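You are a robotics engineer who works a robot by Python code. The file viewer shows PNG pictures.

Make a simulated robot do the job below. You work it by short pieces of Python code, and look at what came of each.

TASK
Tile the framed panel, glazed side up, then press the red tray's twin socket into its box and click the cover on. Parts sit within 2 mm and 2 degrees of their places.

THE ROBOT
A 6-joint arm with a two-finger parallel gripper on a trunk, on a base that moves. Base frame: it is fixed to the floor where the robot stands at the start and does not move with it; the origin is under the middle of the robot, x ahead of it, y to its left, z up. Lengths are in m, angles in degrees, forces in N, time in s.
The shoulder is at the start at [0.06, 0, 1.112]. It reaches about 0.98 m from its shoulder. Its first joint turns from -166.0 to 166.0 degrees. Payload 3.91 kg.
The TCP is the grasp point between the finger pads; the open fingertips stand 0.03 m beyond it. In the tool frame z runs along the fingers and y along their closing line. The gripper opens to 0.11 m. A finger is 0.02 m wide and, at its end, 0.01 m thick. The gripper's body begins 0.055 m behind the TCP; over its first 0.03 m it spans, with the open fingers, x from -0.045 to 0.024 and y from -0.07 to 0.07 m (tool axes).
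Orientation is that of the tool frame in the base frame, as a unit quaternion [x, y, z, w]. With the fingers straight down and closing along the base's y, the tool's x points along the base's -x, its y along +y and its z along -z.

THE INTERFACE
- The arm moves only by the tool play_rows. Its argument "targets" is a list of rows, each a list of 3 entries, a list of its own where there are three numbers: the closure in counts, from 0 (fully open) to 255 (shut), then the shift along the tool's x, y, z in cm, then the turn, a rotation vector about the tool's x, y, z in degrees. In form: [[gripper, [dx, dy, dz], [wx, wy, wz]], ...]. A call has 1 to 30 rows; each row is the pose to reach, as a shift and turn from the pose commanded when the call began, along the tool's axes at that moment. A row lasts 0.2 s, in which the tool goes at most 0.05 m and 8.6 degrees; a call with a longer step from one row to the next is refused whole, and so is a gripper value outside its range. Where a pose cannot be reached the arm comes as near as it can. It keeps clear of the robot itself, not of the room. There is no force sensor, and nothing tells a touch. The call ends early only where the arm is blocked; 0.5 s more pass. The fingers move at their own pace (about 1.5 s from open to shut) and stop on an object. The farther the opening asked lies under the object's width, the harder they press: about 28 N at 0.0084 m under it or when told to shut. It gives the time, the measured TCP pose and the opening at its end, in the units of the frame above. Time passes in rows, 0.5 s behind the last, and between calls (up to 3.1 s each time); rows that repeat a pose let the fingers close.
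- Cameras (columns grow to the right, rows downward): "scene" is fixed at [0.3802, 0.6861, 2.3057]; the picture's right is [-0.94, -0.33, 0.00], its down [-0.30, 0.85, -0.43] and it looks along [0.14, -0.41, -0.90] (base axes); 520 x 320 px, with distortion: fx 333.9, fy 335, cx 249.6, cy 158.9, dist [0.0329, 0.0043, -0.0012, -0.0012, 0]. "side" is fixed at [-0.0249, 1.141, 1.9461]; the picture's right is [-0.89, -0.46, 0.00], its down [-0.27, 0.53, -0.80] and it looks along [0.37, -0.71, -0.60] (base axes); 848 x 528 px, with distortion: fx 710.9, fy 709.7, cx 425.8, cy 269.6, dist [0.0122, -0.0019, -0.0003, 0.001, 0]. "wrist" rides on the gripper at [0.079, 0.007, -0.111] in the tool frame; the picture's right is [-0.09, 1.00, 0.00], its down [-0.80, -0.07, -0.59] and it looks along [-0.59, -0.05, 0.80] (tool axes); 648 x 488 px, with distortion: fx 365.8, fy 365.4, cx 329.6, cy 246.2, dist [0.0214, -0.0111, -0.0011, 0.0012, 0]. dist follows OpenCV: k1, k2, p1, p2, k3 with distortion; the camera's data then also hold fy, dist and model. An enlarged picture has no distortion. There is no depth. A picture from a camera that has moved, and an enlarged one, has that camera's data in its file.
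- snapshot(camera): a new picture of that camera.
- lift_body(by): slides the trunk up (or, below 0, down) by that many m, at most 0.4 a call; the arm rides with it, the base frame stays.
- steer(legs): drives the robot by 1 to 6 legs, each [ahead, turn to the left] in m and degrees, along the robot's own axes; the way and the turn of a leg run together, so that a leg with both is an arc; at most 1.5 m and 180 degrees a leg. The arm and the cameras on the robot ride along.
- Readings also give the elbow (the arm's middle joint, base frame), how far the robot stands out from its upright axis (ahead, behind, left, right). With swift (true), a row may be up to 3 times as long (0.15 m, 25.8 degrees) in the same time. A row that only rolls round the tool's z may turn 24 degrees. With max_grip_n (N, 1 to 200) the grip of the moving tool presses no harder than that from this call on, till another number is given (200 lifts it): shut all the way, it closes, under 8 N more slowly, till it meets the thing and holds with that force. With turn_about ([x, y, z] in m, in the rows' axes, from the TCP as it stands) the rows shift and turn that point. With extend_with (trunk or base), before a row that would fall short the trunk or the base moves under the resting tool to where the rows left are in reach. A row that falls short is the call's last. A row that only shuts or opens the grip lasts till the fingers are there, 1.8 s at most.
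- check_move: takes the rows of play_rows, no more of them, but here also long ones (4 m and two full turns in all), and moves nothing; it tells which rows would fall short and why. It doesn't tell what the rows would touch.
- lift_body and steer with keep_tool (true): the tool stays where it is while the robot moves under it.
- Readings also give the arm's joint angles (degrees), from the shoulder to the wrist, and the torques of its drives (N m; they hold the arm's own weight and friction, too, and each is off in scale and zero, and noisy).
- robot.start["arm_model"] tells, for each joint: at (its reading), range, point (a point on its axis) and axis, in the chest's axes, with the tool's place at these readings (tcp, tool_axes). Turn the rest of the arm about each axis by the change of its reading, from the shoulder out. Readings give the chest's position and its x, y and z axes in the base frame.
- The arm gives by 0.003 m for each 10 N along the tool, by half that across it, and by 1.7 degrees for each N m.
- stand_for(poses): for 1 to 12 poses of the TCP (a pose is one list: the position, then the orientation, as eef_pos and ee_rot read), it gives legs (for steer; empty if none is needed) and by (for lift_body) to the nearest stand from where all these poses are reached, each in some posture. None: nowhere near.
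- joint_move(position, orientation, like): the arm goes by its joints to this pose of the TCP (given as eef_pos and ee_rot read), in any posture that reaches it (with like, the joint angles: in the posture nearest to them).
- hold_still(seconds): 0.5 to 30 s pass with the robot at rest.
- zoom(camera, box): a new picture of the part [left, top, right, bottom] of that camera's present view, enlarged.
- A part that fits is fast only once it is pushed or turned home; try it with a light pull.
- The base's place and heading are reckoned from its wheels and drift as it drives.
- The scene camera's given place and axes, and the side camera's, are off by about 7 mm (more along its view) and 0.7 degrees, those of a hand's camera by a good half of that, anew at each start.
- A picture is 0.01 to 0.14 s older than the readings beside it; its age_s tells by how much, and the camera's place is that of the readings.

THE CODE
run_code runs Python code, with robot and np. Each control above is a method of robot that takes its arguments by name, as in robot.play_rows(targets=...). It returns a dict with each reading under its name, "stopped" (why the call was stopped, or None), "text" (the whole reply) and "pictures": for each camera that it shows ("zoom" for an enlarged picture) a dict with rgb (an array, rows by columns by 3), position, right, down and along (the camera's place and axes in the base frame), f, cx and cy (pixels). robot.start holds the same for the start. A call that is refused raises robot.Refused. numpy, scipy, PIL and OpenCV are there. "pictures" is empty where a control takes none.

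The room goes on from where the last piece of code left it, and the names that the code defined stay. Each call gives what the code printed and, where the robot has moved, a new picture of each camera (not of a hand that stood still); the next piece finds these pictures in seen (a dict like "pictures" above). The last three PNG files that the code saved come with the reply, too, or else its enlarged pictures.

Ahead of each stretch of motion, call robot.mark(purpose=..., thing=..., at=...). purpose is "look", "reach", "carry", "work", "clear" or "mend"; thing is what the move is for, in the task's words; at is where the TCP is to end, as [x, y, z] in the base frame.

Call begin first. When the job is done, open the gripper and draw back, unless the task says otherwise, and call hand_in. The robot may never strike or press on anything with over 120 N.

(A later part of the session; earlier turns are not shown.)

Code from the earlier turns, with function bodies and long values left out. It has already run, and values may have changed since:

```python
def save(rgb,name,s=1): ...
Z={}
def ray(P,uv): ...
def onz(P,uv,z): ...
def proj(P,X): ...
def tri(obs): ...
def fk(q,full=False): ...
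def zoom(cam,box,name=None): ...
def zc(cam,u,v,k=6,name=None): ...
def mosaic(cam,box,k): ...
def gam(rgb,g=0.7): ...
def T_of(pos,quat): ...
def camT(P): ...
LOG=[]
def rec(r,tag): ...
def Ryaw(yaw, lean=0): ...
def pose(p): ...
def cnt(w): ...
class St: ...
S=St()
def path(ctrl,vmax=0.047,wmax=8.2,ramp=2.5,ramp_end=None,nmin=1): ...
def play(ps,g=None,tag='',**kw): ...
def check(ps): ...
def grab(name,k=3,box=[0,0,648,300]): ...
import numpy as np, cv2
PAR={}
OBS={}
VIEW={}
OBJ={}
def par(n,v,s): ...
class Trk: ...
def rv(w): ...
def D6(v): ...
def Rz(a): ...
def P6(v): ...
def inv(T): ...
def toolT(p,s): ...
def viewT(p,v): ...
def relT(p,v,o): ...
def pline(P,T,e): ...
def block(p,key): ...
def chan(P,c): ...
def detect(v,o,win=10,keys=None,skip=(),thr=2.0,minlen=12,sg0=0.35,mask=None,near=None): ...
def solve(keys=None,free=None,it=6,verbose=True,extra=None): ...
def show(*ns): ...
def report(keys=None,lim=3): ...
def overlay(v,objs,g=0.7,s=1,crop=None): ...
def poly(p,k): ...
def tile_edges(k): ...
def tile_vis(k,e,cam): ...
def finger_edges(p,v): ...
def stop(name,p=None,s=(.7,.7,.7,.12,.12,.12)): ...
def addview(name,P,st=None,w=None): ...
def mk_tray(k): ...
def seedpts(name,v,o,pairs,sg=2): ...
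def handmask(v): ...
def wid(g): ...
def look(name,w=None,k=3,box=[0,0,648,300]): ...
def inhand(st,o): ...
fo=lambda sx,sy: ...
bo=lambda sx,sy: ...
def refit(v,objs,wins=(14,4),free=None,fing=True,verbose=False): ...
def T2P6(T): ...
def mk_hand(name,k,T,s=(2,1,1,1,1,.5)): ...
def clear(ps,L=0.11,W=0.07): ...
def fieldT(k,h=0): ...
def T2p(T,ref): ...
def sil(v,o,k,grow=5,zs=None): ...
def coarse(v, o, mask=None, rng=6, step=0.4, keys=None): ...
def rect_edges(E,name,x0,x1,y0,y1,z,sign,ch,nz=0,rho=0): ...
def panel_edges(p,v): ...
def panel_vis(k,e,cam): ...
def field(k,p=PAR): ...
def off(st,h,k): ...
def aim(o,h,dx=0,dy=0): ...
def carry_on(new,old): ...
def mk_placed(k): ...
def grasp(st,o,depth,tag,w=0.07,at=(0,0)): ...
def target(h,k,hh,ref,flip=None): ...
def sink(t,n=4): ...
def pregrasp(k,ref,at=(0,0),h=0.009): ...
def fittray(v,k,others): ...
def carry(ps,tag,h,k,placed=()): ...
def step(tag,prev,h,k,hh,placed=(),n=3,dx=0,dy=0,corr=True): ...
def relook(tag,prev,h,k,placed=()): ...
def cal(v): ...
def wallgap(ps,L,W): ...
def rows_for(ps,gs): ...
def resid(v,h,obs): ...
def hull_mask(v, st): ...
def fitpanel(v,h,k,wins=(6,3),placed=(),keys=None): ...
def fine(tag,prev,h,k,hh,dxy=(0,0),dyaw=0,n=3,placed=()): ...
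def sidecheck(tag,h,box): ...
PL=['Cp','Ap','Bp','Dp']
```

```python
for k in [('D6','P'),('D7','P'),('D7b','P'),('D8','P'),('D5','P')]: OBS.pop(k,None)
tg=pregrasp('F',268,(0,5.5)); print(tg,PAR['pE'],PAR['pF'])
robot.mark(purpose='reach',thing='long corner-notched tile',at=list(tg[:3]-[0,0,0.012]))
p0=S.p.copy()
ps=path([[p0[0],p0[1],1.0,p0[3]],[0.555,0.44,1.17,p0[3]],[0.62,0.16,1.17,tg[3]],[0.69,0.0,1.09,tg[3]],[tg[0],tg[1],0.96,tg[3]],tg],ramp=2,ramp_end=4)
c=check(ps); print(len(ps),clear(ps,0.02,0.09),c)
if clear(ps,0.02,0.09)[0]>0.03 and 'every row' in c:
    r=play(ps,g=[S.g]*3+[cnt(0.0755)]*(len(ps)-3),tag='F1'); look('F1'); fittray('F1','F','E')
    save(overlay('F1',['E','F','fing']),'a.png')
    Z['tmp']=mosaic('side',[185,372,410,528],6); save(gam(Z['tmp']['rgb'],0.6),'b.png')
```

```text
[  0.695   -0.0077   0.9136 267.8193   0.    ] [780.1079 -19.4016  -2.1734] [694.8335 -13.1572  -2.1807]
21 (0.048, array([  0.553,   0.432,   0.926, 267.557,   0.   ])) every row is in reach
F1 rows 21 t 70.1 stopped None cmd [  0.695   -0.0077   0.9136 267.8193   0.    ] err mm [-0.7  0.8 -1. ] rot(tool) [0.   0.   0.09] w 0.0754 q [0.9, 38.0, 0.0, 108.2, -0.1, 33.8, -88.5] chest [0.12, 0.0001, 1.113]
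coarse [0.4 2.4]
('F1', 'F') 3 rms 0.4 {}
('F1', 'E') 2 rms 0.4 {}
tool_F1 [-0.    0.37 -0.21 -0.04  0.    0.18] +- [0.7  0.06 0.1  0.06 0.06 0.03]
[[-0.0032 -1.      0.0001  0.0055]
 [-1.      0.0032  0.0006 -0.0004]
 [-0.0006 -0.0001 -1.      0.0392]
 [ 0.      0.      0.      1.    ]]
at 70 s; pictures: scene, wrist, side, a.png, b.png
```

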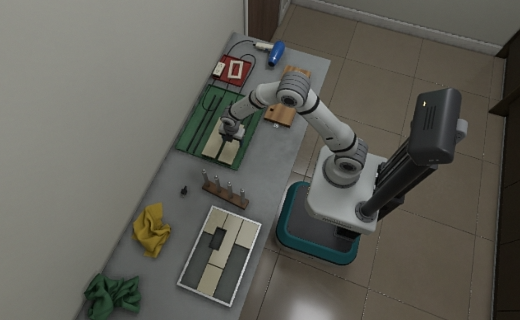

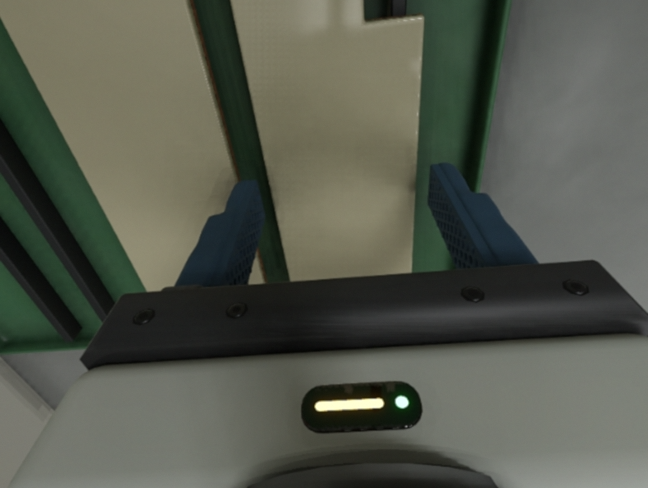

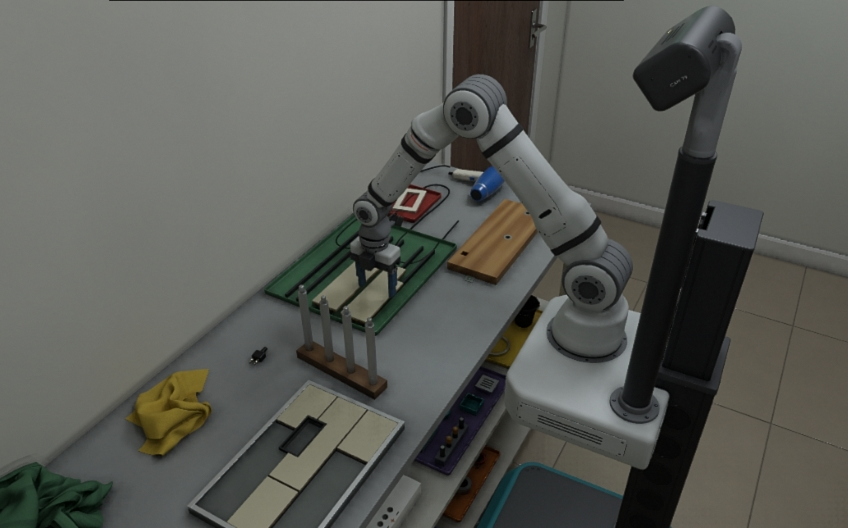

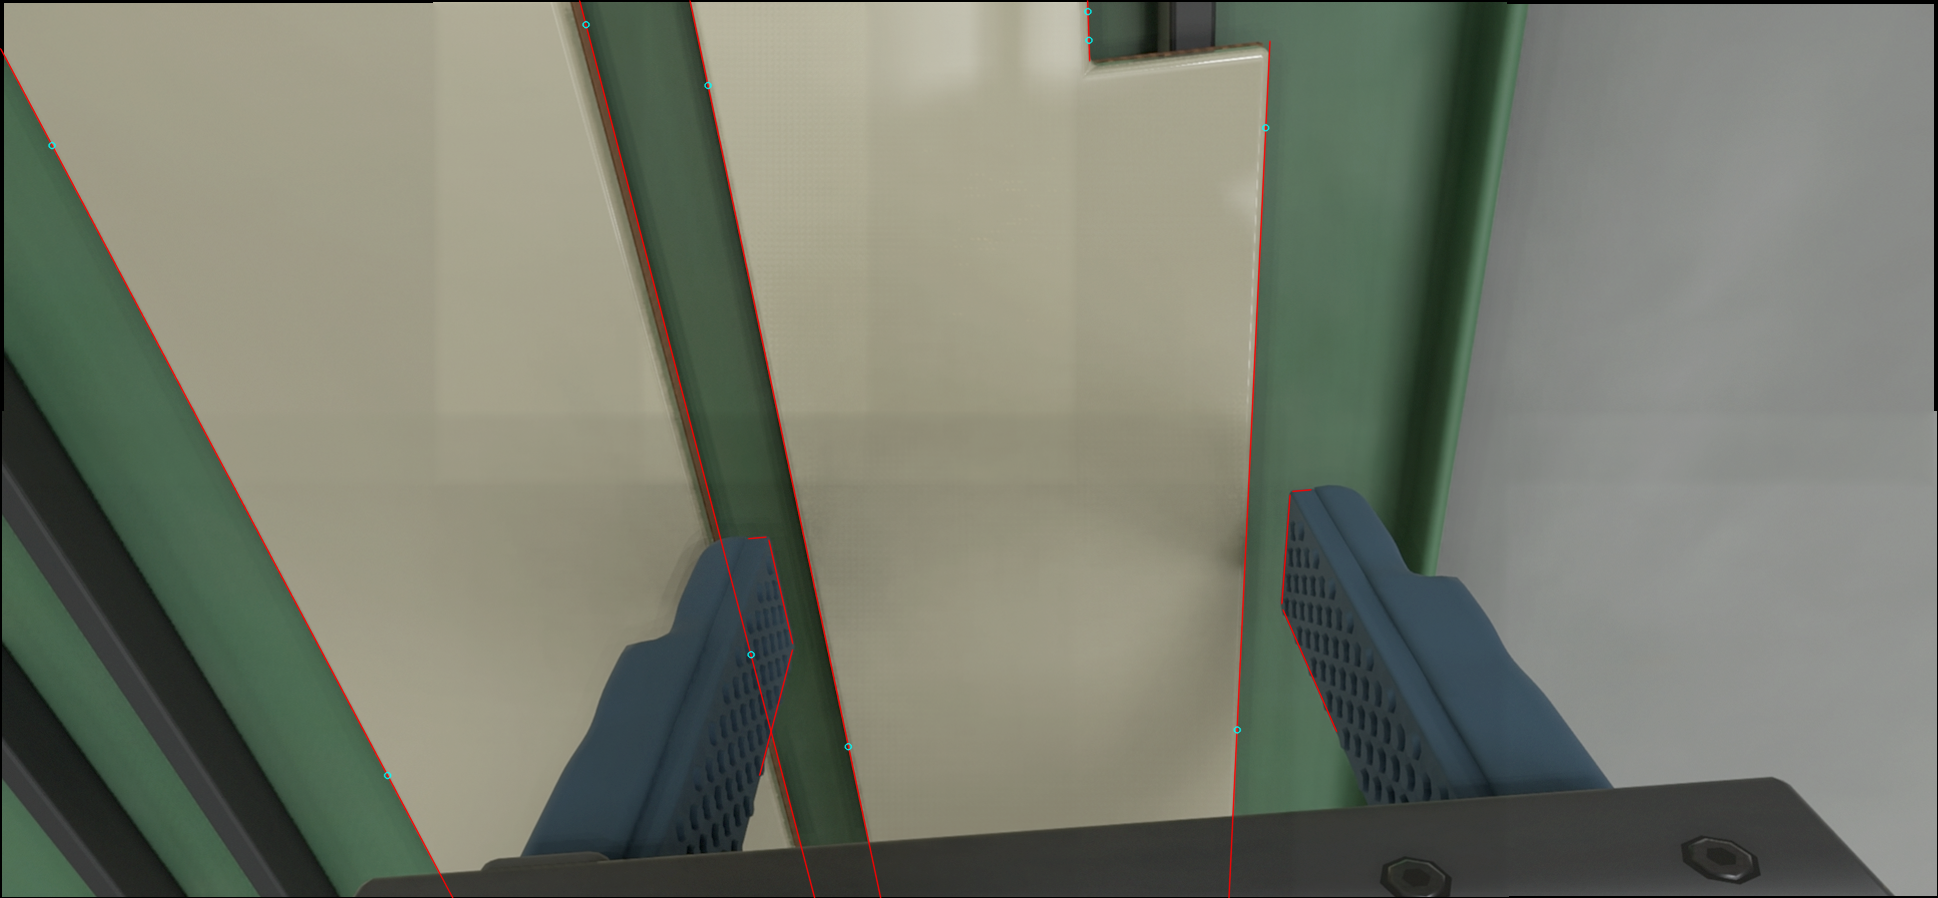

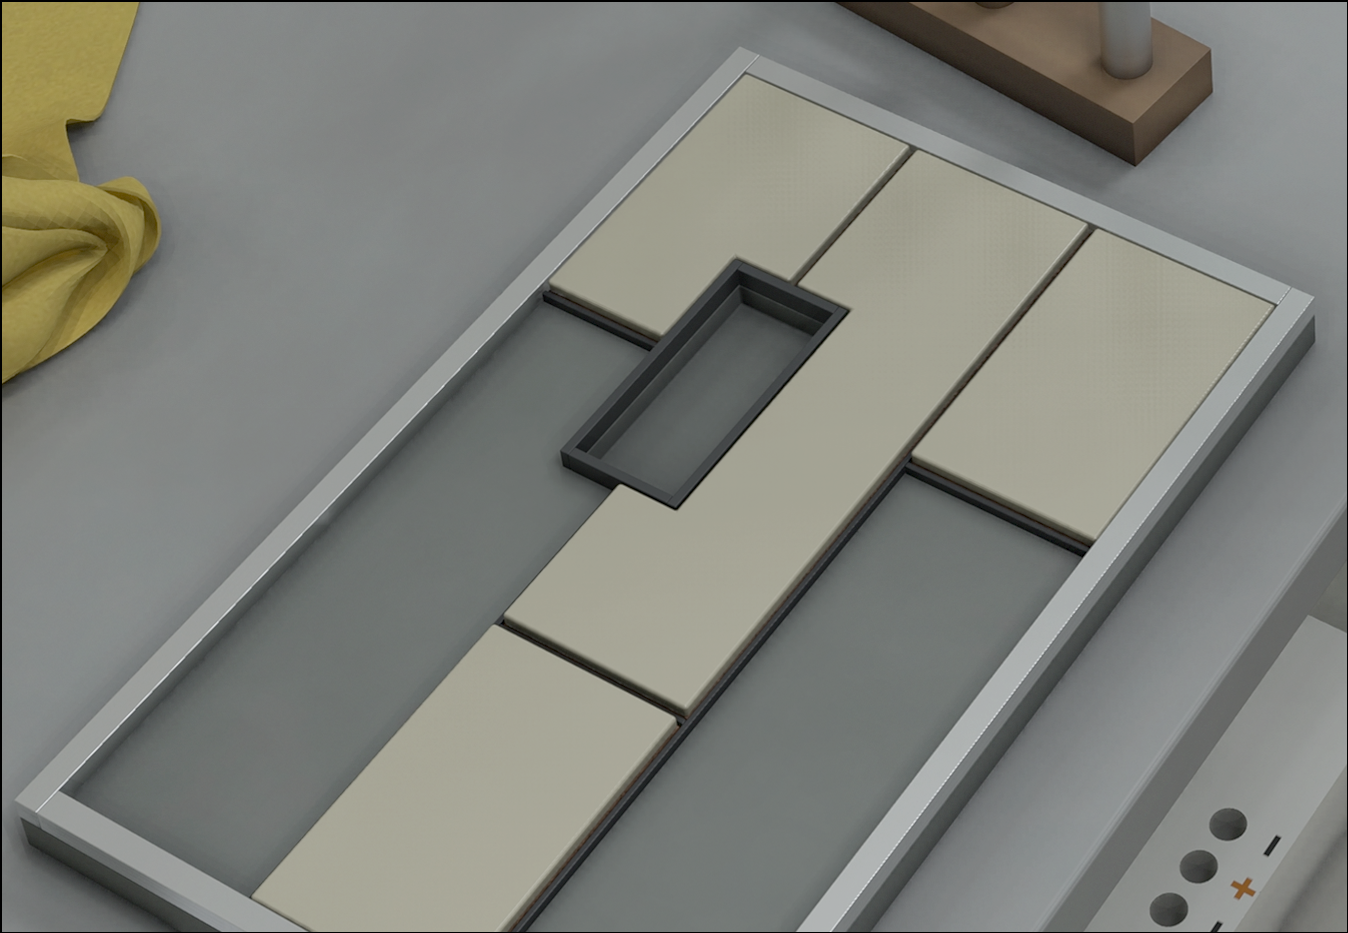

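```python
def tile_vis(k,e,cam):
    r=(cam-e[0]); s=r[:2]@e[5]/abs(r[2])
    return s<-0.005 if k[0]=='t' else s>0.06
for o in OBJ:
    if o[0] in 'ABCDEF': OBJ[o]['vis']=tile_vis
refit('F1','FE',wins=(7,3),fing=False); show('tool_F1'); print(OBS[('F1','F')].keys(),inhand('F1','F')[:3,3])
r=grasp('F1','F',2.7,'F2',at=(0,5.8))
look('F2',w=r['grip_width']); carry_on('F2','F1'); refit('F2','E',wins=(10,3),fing=False); show('tool_F2')
mk_hand('Fh','F',inhand('F2','F'),s=(1,1,1,.3,.3,.5)); refit('F2',['Fh'],wins=(10,3),free=['hFh'],fing=False); show('hFh'); print(OBJ['Fh']['pose'](PAR),OBS[('F2','Fh')].keys()); report([('F2','Fh')])
save(overlay('F2',['Fh','E','fing']),'a.png')
addview('F2z',dict(zc('wrist',395,30,6),cam='wrist'),'F2'); ob=detect('F2z','Fh',win=6); print(resid('F2z','Fh',ob)); save(overlay('F2z',['Fh'],s=1.5,g=0.5),'b.png')
```

```text
tool_F1 [ 0.54  0.37 -0.21 -0.03  0.01  0.18] +- [0.05 0.06 0.1  0.06 0.06 0.03]
dict_keys(['t1', 't3', 'b4', 't5']) [ 0.005  -0.0004  0.0392]
F2 rows 5 t 71.5 stopped None cmd [  0.6955  -0.0068   0.9017 268.0001   0.    ] err mm [-1.8  0.5  0.4] rot(tool) [ 0.08  0.08 -0.06] w 0.0693 q [0.8, 39.3, 0.0, 108.0, -0.1, 32.7, -88.8] chest [0.12, 0.0, 1.113]
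tool_F2 [-0.    0.08 -0.27  0.02  0.05 -0.1 ] +- [0.7  0.08 0.31 0.11 0.09 0.06]
hFh [ 0.28  0.2  -0.22  0.08 -0.05 -0.03] +- [0.05 0.04 0.12 0.12 0.24 0.03]
[[ 0.0054 -1.      0.0023  0.0061]
 [-1.     -0.0054  0.0005  0.0001]
 [-0.0004 -0.0023 -1.      0.0276]
 [ 0.      0.      0.      1.    ]] dict_keys(['t1', 't3', 'b4', 't5'])
('F2', 'Fh') 4 rms 0.2 {}
{'t3': [0.8, 0.9], 'b4': [-1.0, -0.8], 't5': [0.5, 0.6]}
at 72 s; pictures: scene, wrist, side, a.png, b.png
```

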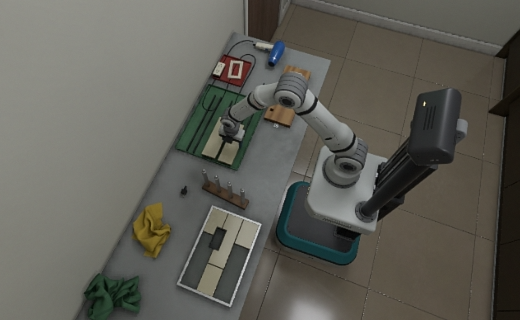

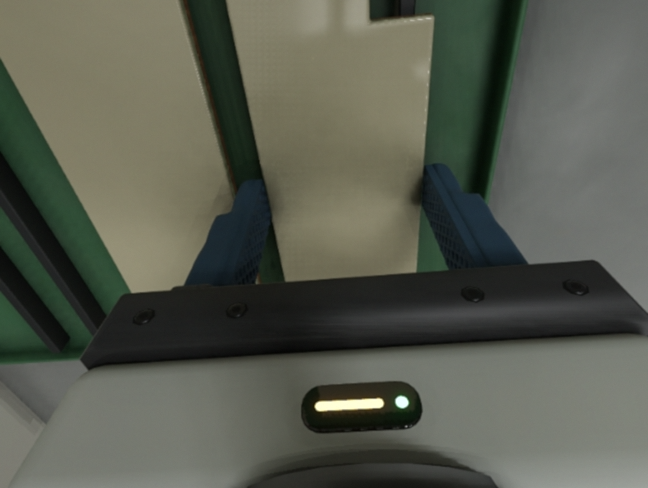

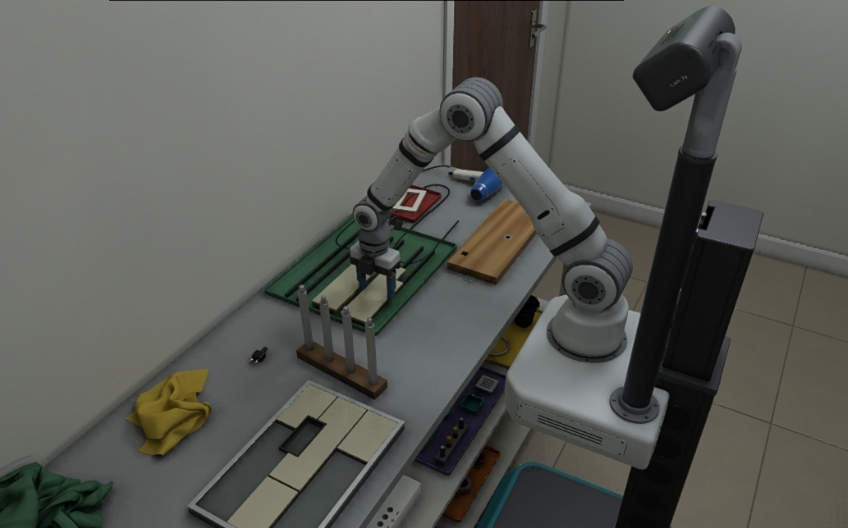

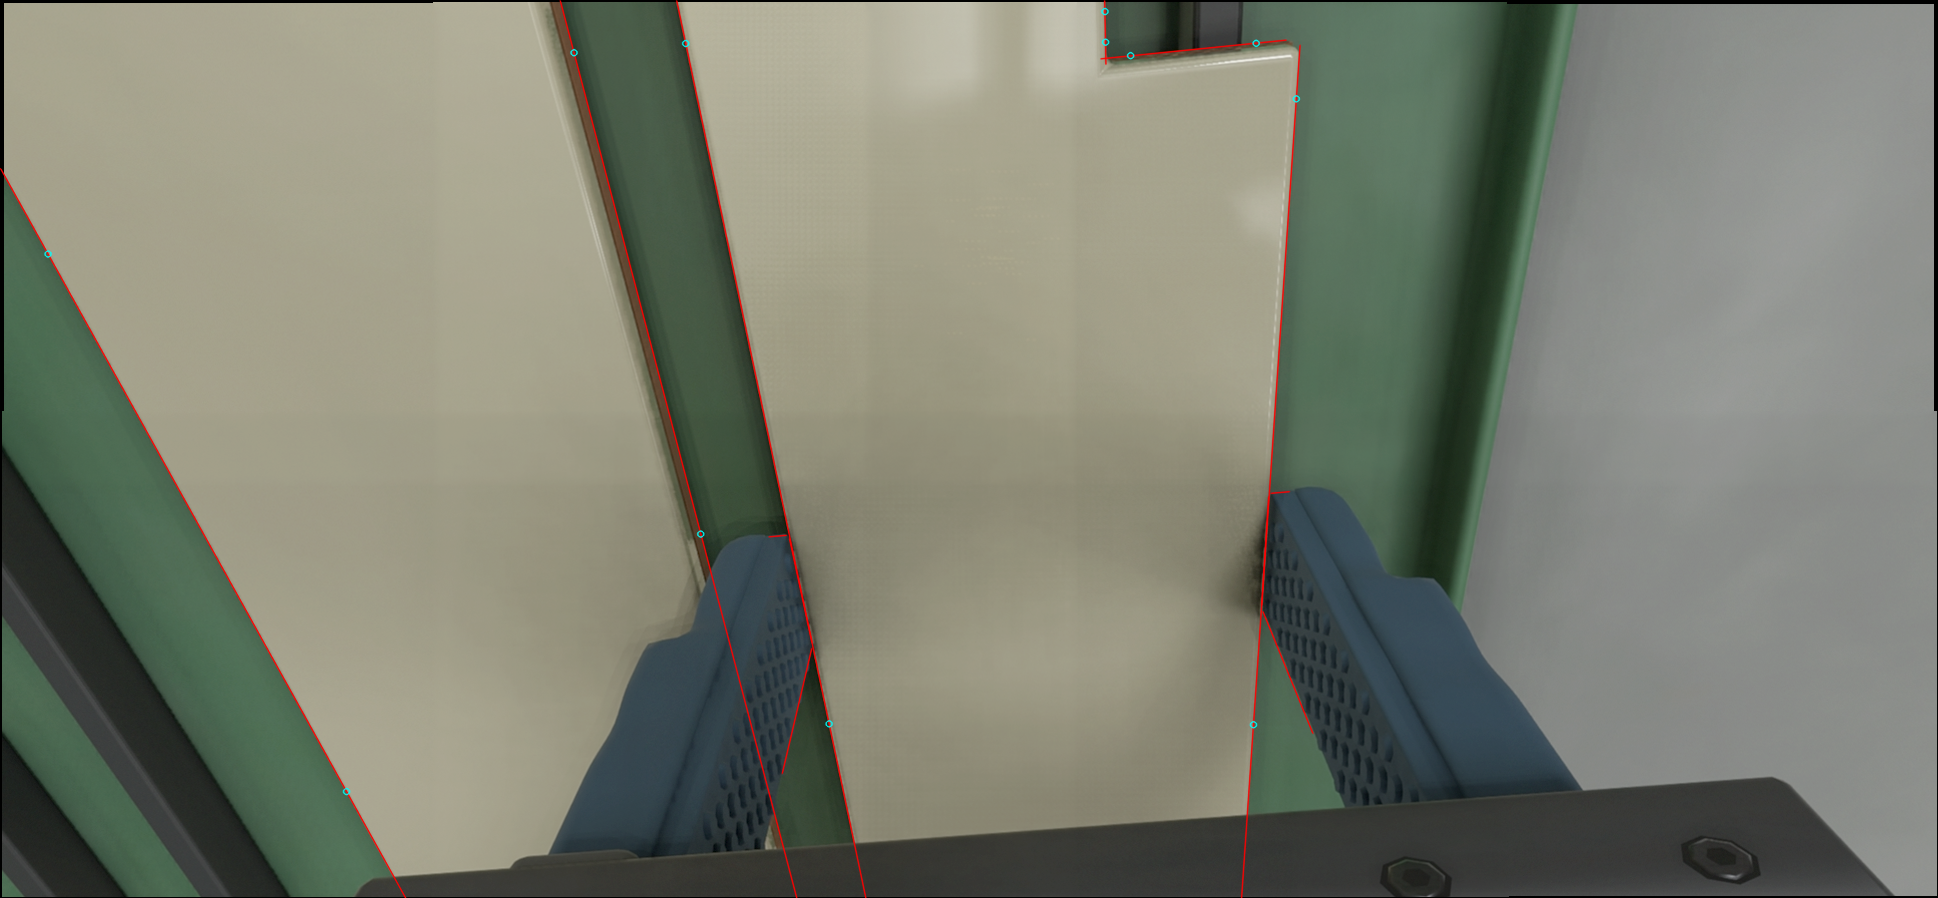

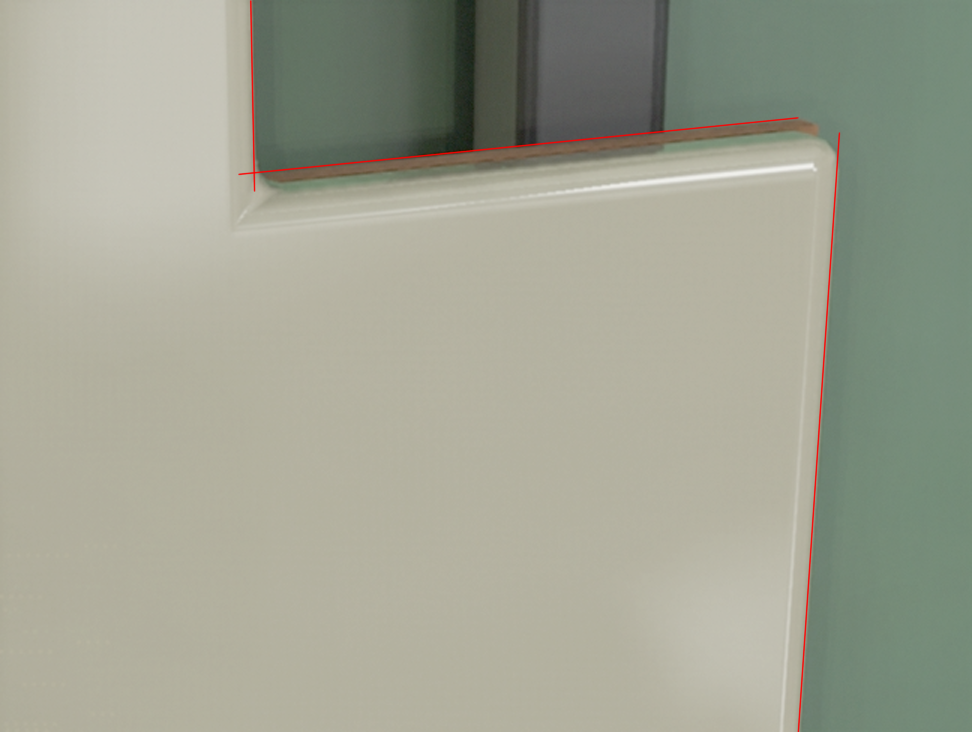

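```python
tg=target('Fh','F',13,268); print(tg)
robot.mark(purpose='carry',thing='long corner-notched tile',at=list(tg[:3]-[0,0,0.008]))
p0=S.p.copy()
ps=path([[p0[0],p0[1],1.0,p0[3]],[0.685,0.01,1.16,p0[3]],[0.655,0.26,1.17,tg[3]],[tg[0],0.53,1.14,tg[3]],[tg[0],tg[1],0.98,tg[3]],tg],ramp=3.5,ramp_end=5)
c=check(ps); print(len(ps),clear(ps,0.235,0.072),c)
def carry(ps,tag,h,k,placed=()):
    r=play(ps,tag=tag); look(tag,w=r['grip_width'])
    fitpanel(tag,h,k,wins=(10,5,3),placed=placed)
    print('tile vs field',off(tag,h,k)); print(list(OBS[(tag,'P')]),resid(tag,h,detect(tag,h,win=5)))
    save(overlay(tag,['P',h],g=0.5),'a.png'); return r
if clear(ps,0.235,0.072)[0]>0.03 and 'every row' in c:
    r=carry(ps,'F3','Fh','F',PL); ob=sidecheck('F3','Fh',[185,400,330,528])
```

```text
[  0.6413   0.5499   0.9119 268.1541   0.    ]
24 (0.062, array([  0.678,   0.081,   1.141, 268.045,   0.   ])) every row is in reach
F3 rows 24 t 76.8 stopped None cmd [  0.6413   0.5499   0.9119 268.1541   0.    ] err mm [-2.2  1.2 -1.4] rot(tool) [0.   0.16 0.1 ] w 0.0693 q [-50.1, 63.1, 0.0, 55.4, 0.0, 61.6, -38.0] chest [0.12, 0.0003, 1.113]
('F3', 'P') 2 rms 1.7 {}
tool_F3 [ 0.31  0.08  0.05  0.02 -0.05 -0.11] +- [0.09 0.22 0.67 0.12 0.11 0.05]
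tile vs field [-0.0605 -0.2296 12.9349  0.1124  0.1628 -0.017 ]
['fo1', 'xt2'] {'t1': [-1.1, -0.5], 't3': [0.2, 0.8], 'b4': [-0.1, -0.1], 't5': [0.2, 0.1]}
side {'t0': [-0.9, -0.8], 'b2': [1.6, 1.9], 'b3': [-0.3, -0.5], 't4': [-0.8, -0.8], 'b5': [-0.7, -0.6]}
at 77 s; pictures: scene, wrist, side, a.png, b.png
```

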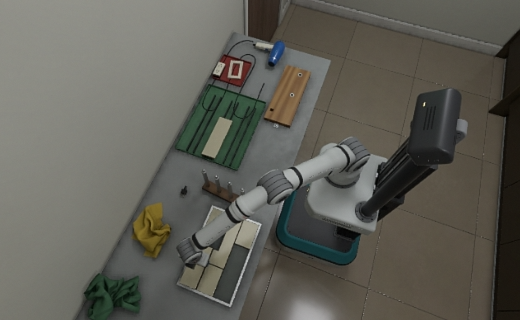

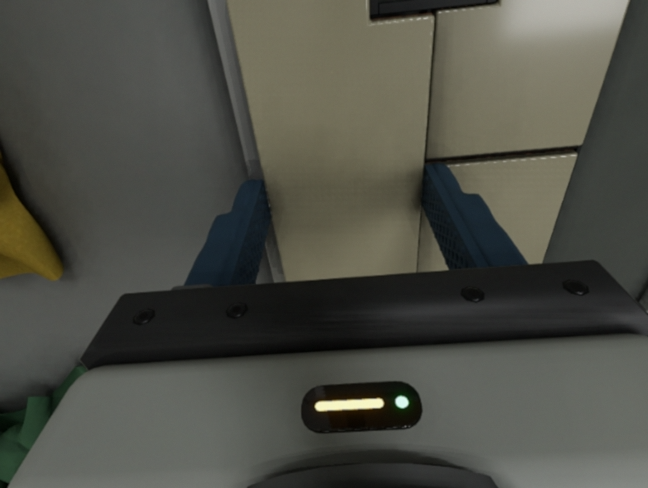

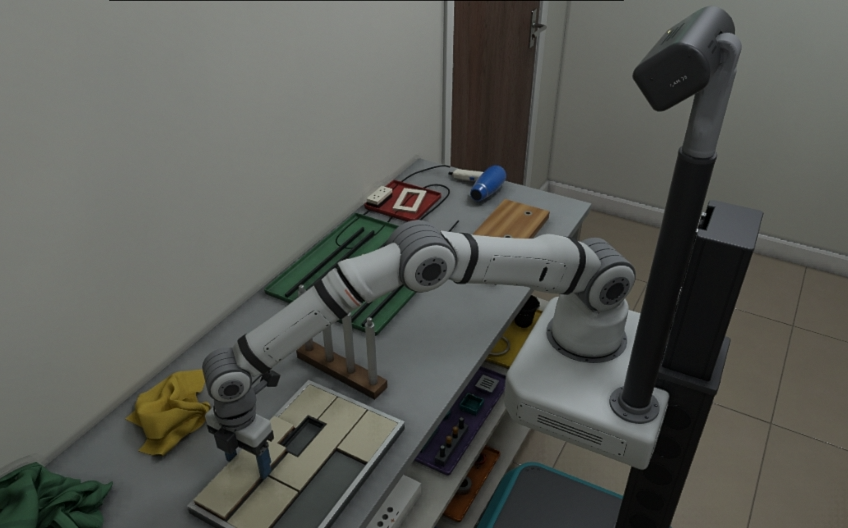

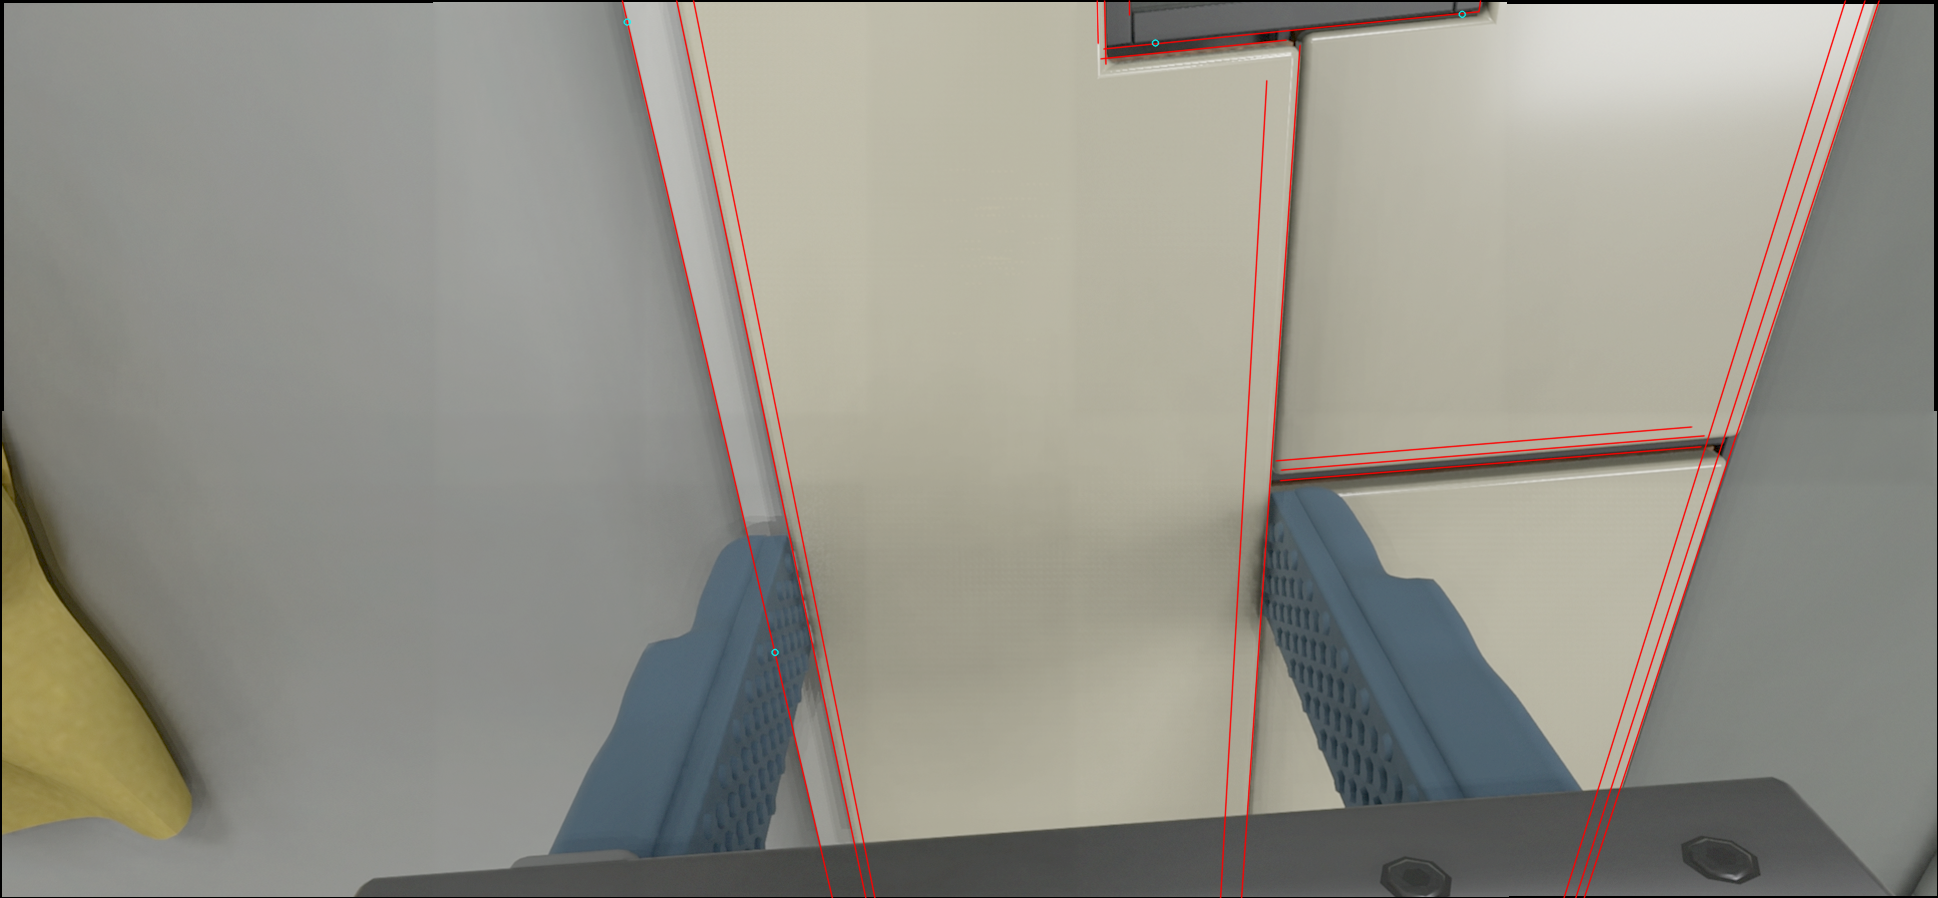

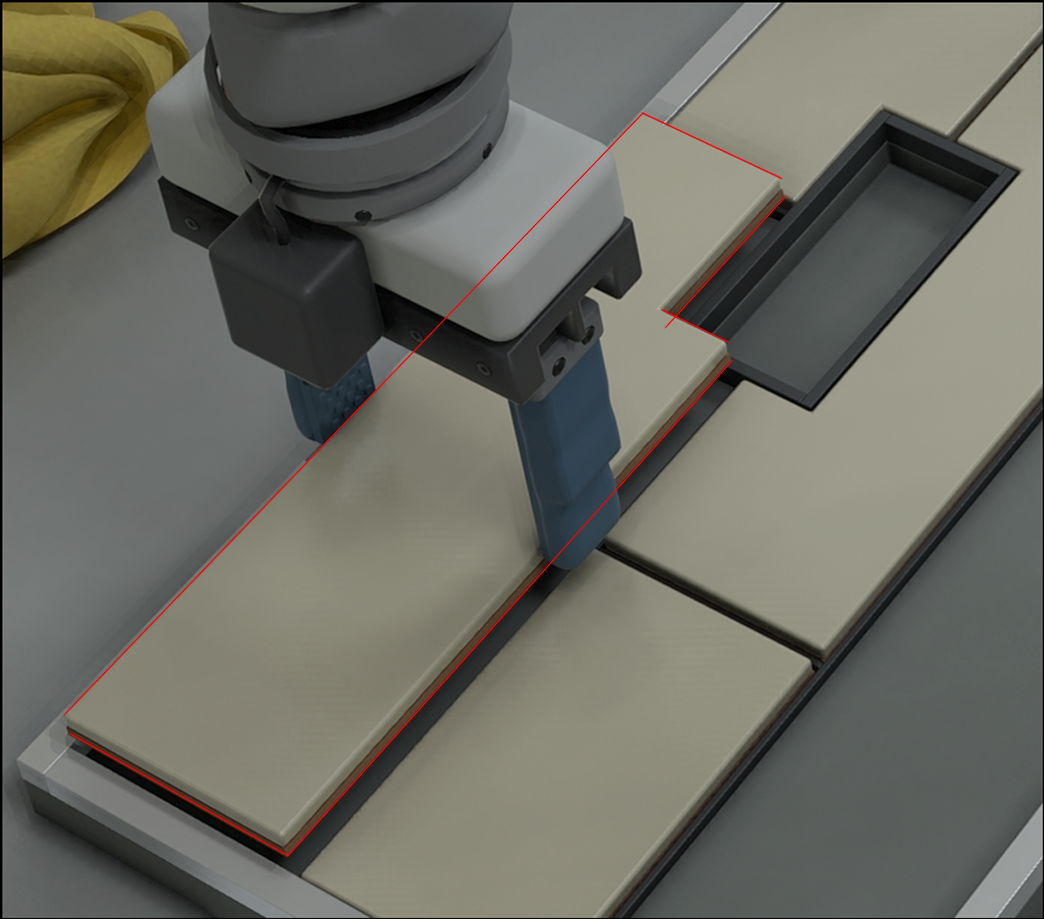

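```python
def placed_vis(k,e,cam):
    r=(cam-e[0]); s=r[:2]@e[5]/abs(r[2]); return k[0]=='t' and s<-0.02
def mk_ref(k):
    mk_placed(k); par('q'+k,np.zeros(6),[.4,.4,.15,.2,.02,.02]); OBJ[k+'p']['vis']=placed_vis
for k in 'CABD': mk_ref(k)
def det_placed(v,h=None,k=None,win=4,objs=None):
    m=VIEW[v].get('mask',np.zeros(VIEW[v]['rgb'].shape[:2],bool))
    if h: m=m|sil(v,h,k,grow=4)
    for o in (objs or PL):
        ob=detect(v,o,win=win,mask=m,thr=4)
        if ob: OBS[(v,o)]=ob
addview('S4',dict(Z['tmp'],cam='side')) if False else None
OBS[('D8','P')]=detect('D8','P',win=3,thr=0.7,mask=VIEW['D8']['mask'],keys=['fj1','fj3','fo1','fo3','xt1','xu0','xj1','xj2'])
det_placed('D8',win=5); det_placed('D8s',win=2.5); det_placed('F3','Fh','F',win=6); det_placed('F3s','Fh','F',win=2.5)
OBS[('F3','Fh')]=detect('F3','Fh',win=3,keys=['t3','b4','t5']); OBS[('F3s','Fh')]={k:v for k,v in ob.items()}
ks=[k for k in OBS if k[0] in ('D8','D8s','F3','F3s','F2')]
solve(ks,free=['tool_D8','tool_F3','hFh','nF','qA','qB','qC','qD'],extra=[]); report(ks,2); show('tool_F3','hFh','nF','qA','qB','qC','qD'); print({k:list(OBS[k]) for k in ks}); print(off('F3','Fh','F'))
save(overlay('F3',['Fh','Ap','Dp'],g=0.5,crop=[550,0,1938,898]),'a.png')
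```

```text
chi2/n 0.37 n 98 params 44
('F2', 'E') 2 rms 0.2 {}
('F2', 'Fh') 4 rms 0.7 {}
('F3', 'P') 2 rms 3.3 {'xt2': [0.1, 2.4]}
('D8', 'P') 7 rms 1.1 {'fj3': [-0.1, -1.3]}
('D8', 'Cp') 2 rms 0.1 {}
('D8', 'Bp') 3 rms 0.3 {}
('D8', 'Dp') 4 rms 1.4 {'t3': [-1.1, -0.6]}
('D8s', 'Cp') 2 rms 0.2 {}
('D8s', 'Ap') 2 rms 0.3 {}
('D8s', 'Bp') 1 rms 0.1 {}
('D8s', 'Dp') 4 rms 0.6 {}
('F3', 'Ap') 1 rms 0.2 {}
('F3', 'Dp') 2 rms 0.6 {}
('F3s', 'Ap') 2 rms 0.2 {}
('F3s', 'Bp') 1 rms 0.0 {}
('F3s', 'Dp') 4 rms 0.2 {}
('F3', 'Fh') 3 rms 0.4 {}
('F3s', 'Fh') 5 rms 0.6 {}
tool_F3 [ 0.17 -0.18  0.37 -0.08  0.02 -0.04] +- [0.06 0.12 0.14 0.09 0.06 0.03]
hFh [ 0.27  0.42 -0.11  0.01 -0.03 -0.03] +- [0.03 0.11 0.09 0.07 0.19 0.02]
nF [22.25 51.15] +- [0.04 0.11]
qA [ 0.2   0.39 -0.05  0.13  0.   -0.  ] +- [0.07 0.08 0.09 0.06 0.02 0.02]
qB [-0.23 -0.49 -0.01  0.    0.   -0.  ] +- [0.11 0.07 0.13 0.06 0.02 0.02]
qC [-0.09 -0.32 -0.13  0.06 -0.    0.  ] +- [0.06 0.06 0.07 0.06 0.02 0.02]
qD [-0.01 -0.34 -0.18  0.08  0.   -0.  ] +- [0.04 0.04 0.06 0.03 0.02 0.02]
{('F2', 'E'): ['t1', 'b3'], ('F2', 'Fh'): ['t1', 't3', 'b4', 't5'], ('F3', 'P'): ['fo1', 'xt2'], ('D8', 'P'): ['fj1', 'fj3', 'fo1', 'fo3', 'xt1', 'xu0', 'xj1'], ('D8', 'Cp'): ['t2', 't3'], ('D8', 'Bp'): ['t1', 't2', 't4'], ('D8', 'Dp'): ['t1', 't2', 't3', 't7'], ('D8s', 'Cp'): ['t0', 't1'], ('D8s', 'Ap'): ['t0', 't1'], ('D8s', 'Bp'): ['t1'], ('D8s', 'Dp'): ['t0', 't3', 't4', 't5'], ('F3', 'Ap'): ['t3'], ('F3', 'Dp'): ['t6', 't7'], ('F3s', 'Ap'): ['t0', 't1'], ('F3s', 'Bp'): ['t1'], ('F3s', 'Dp'): ['t1', 't3', 't4', 't5'], ('F3', 'Fh'): ['t3', 'b4', 't5'], ('F3s', 'Fh'): ['t0', 'b2', 'b3', 't4', 'b5']}
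[ 0.1339  0.0895 12.7275  0.0315  0.0279  0.0963]
at 77 s; pictures: a.png
```

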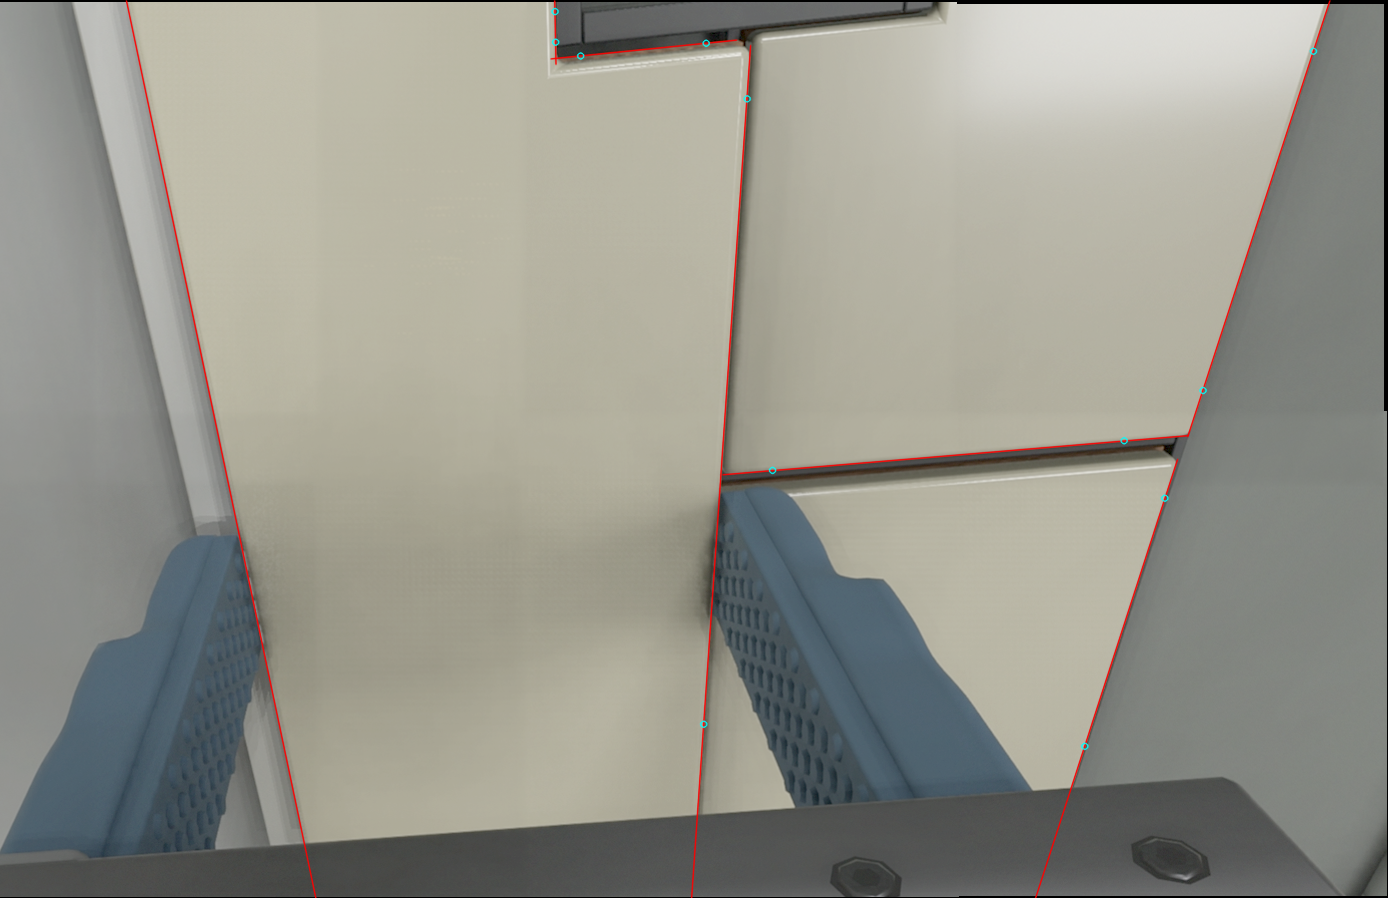

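```python
OBS[('F3','P')].pop('xt2',None)
def relook2(tag,prev,h,k,box,keys=None):
    look(tag,w=S.r['grip_width']); carry_on(tag,prev)
    Z['tmp']=mosaic('side',box,6); addview(tag+'s',Z['tmp'],tag); hull_mask(tag+'s',tag)
    m=VIEW[tag]['mask']|sil(tag,h,k,grow=3)
    for w in (8,3):
        OBS[(tag,'P')]=detect(tag,'P',win=w,thr=0.7,mask=m,keys=keys); det_placed(tag,h,k,win=w)
        ks=[kk for kk in OBS if kk[0]==tag]; solve(ks,free=['tool_'+tag],extra=[],verbose=False)
    print('wrist only',off(tag,h,k)); ob=detect(tag+'s',h,win=3,keys=[kk for kk in OBJ[h]['edges'](PAR,tag+'s') if kk[0]=='t' or off(tag,h,k)[2]>8]); print('side',resid(tag+'s',h,ob))
    OBS[(tag+'s',h)]=ob; ks=[kk for kk in OBS if kk[0] in (tag,tag+'s')]; solve(ks,free=['tool_'+tag],extra=[],verbose=False)
    report(ks,2); show('tool_'+tag); print('tile vs field',off(tag,h,k)); print('in hand',resid(tag,h,detect(tag,h,win=4)))
    save(overlay(tag,[h]+[kk[1] for kk in ks if kk[0]==tag and kk[1]!='P'],g=0.5),'a.png'); save(overlay(tag+'s',[h],s=1.2),'b.png')
def move_fine(tag,prev,h,k,hh,dxy=(0,0),dyaw=0,n=3):
    o=off(prev,h,k); t=aim(np.array([-dxy[0],-dxy[1],o[2],-dyaw]),hh); z0=S.p[2]
    r=play([np.r_[t[:2],z0+(t[2]-z0)*f,t[3:]] for f in {1:[1],2:[.55,1],3:[.3,.72,1],4:[.2,.55,.85,1]}[n]],tag=tag); print('torques',r['joint torques'],LOG[-2]['joint torques'])
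move_fine('F4','F3','Fh','F',4.8,dxy=(-0.2,-0.3),n=4)
relook2('F4','F3','Fh','F',[185,400,330,528],keys=['fo1'])
```

```text
F4 rows 4 t 77.8 stopped None cmd [  0.6411   0.5496   0.9039 268.1541   0.    ] err mm [-1.1  0.2  0.1] rot(tool) [0.   0.16 0.1 ] w 0.0693 q [-50.0, 63.7, 0.0, 55.5, 0.0, 60.9, -38.1] chest [0.1201, 0.0003, 1.113]
torques [0.74, -33.26, -1.37, -8.9, 0.2, -0.36, -0.01] [0.27, -33.25, -1.49, -8.45, 0.26, -0.36, 0.05]
wrist only [ 0.2997 -0.2005  4.8625  0.0514  0.025   0.0102]
side {'t0': [0.5, 0.6], 't1': [-0.5, -0.3], 't4': [0.3, 0.3]}
('F4', 'P') 1 rms 0.0 {}
('F4', 'Ap') 1 rms 0.4 {}
('F4', 'Dp') 2 rms 0.6 {}
('F4s', 'Fh') 3 rms 0.7 {}
tool_F4 [ 0.15 -0.47  0.29  0.03  0.06 -0.06] +- [0.07 0.11 0.09 0.09 0.04 0.03]
tile vs field [ 0.2779 -0.2104  4.8815  0.0543 -0.0201 -0.0127]
in hand {'t1': [-1.3, -0.5], 't3': [0.3, 0.2], 'b4': [-1.5, -1.4], 't5': [0.1, 0.2]}
at 78 s; pictures: scene, wrist, side, a.png, b.png
```

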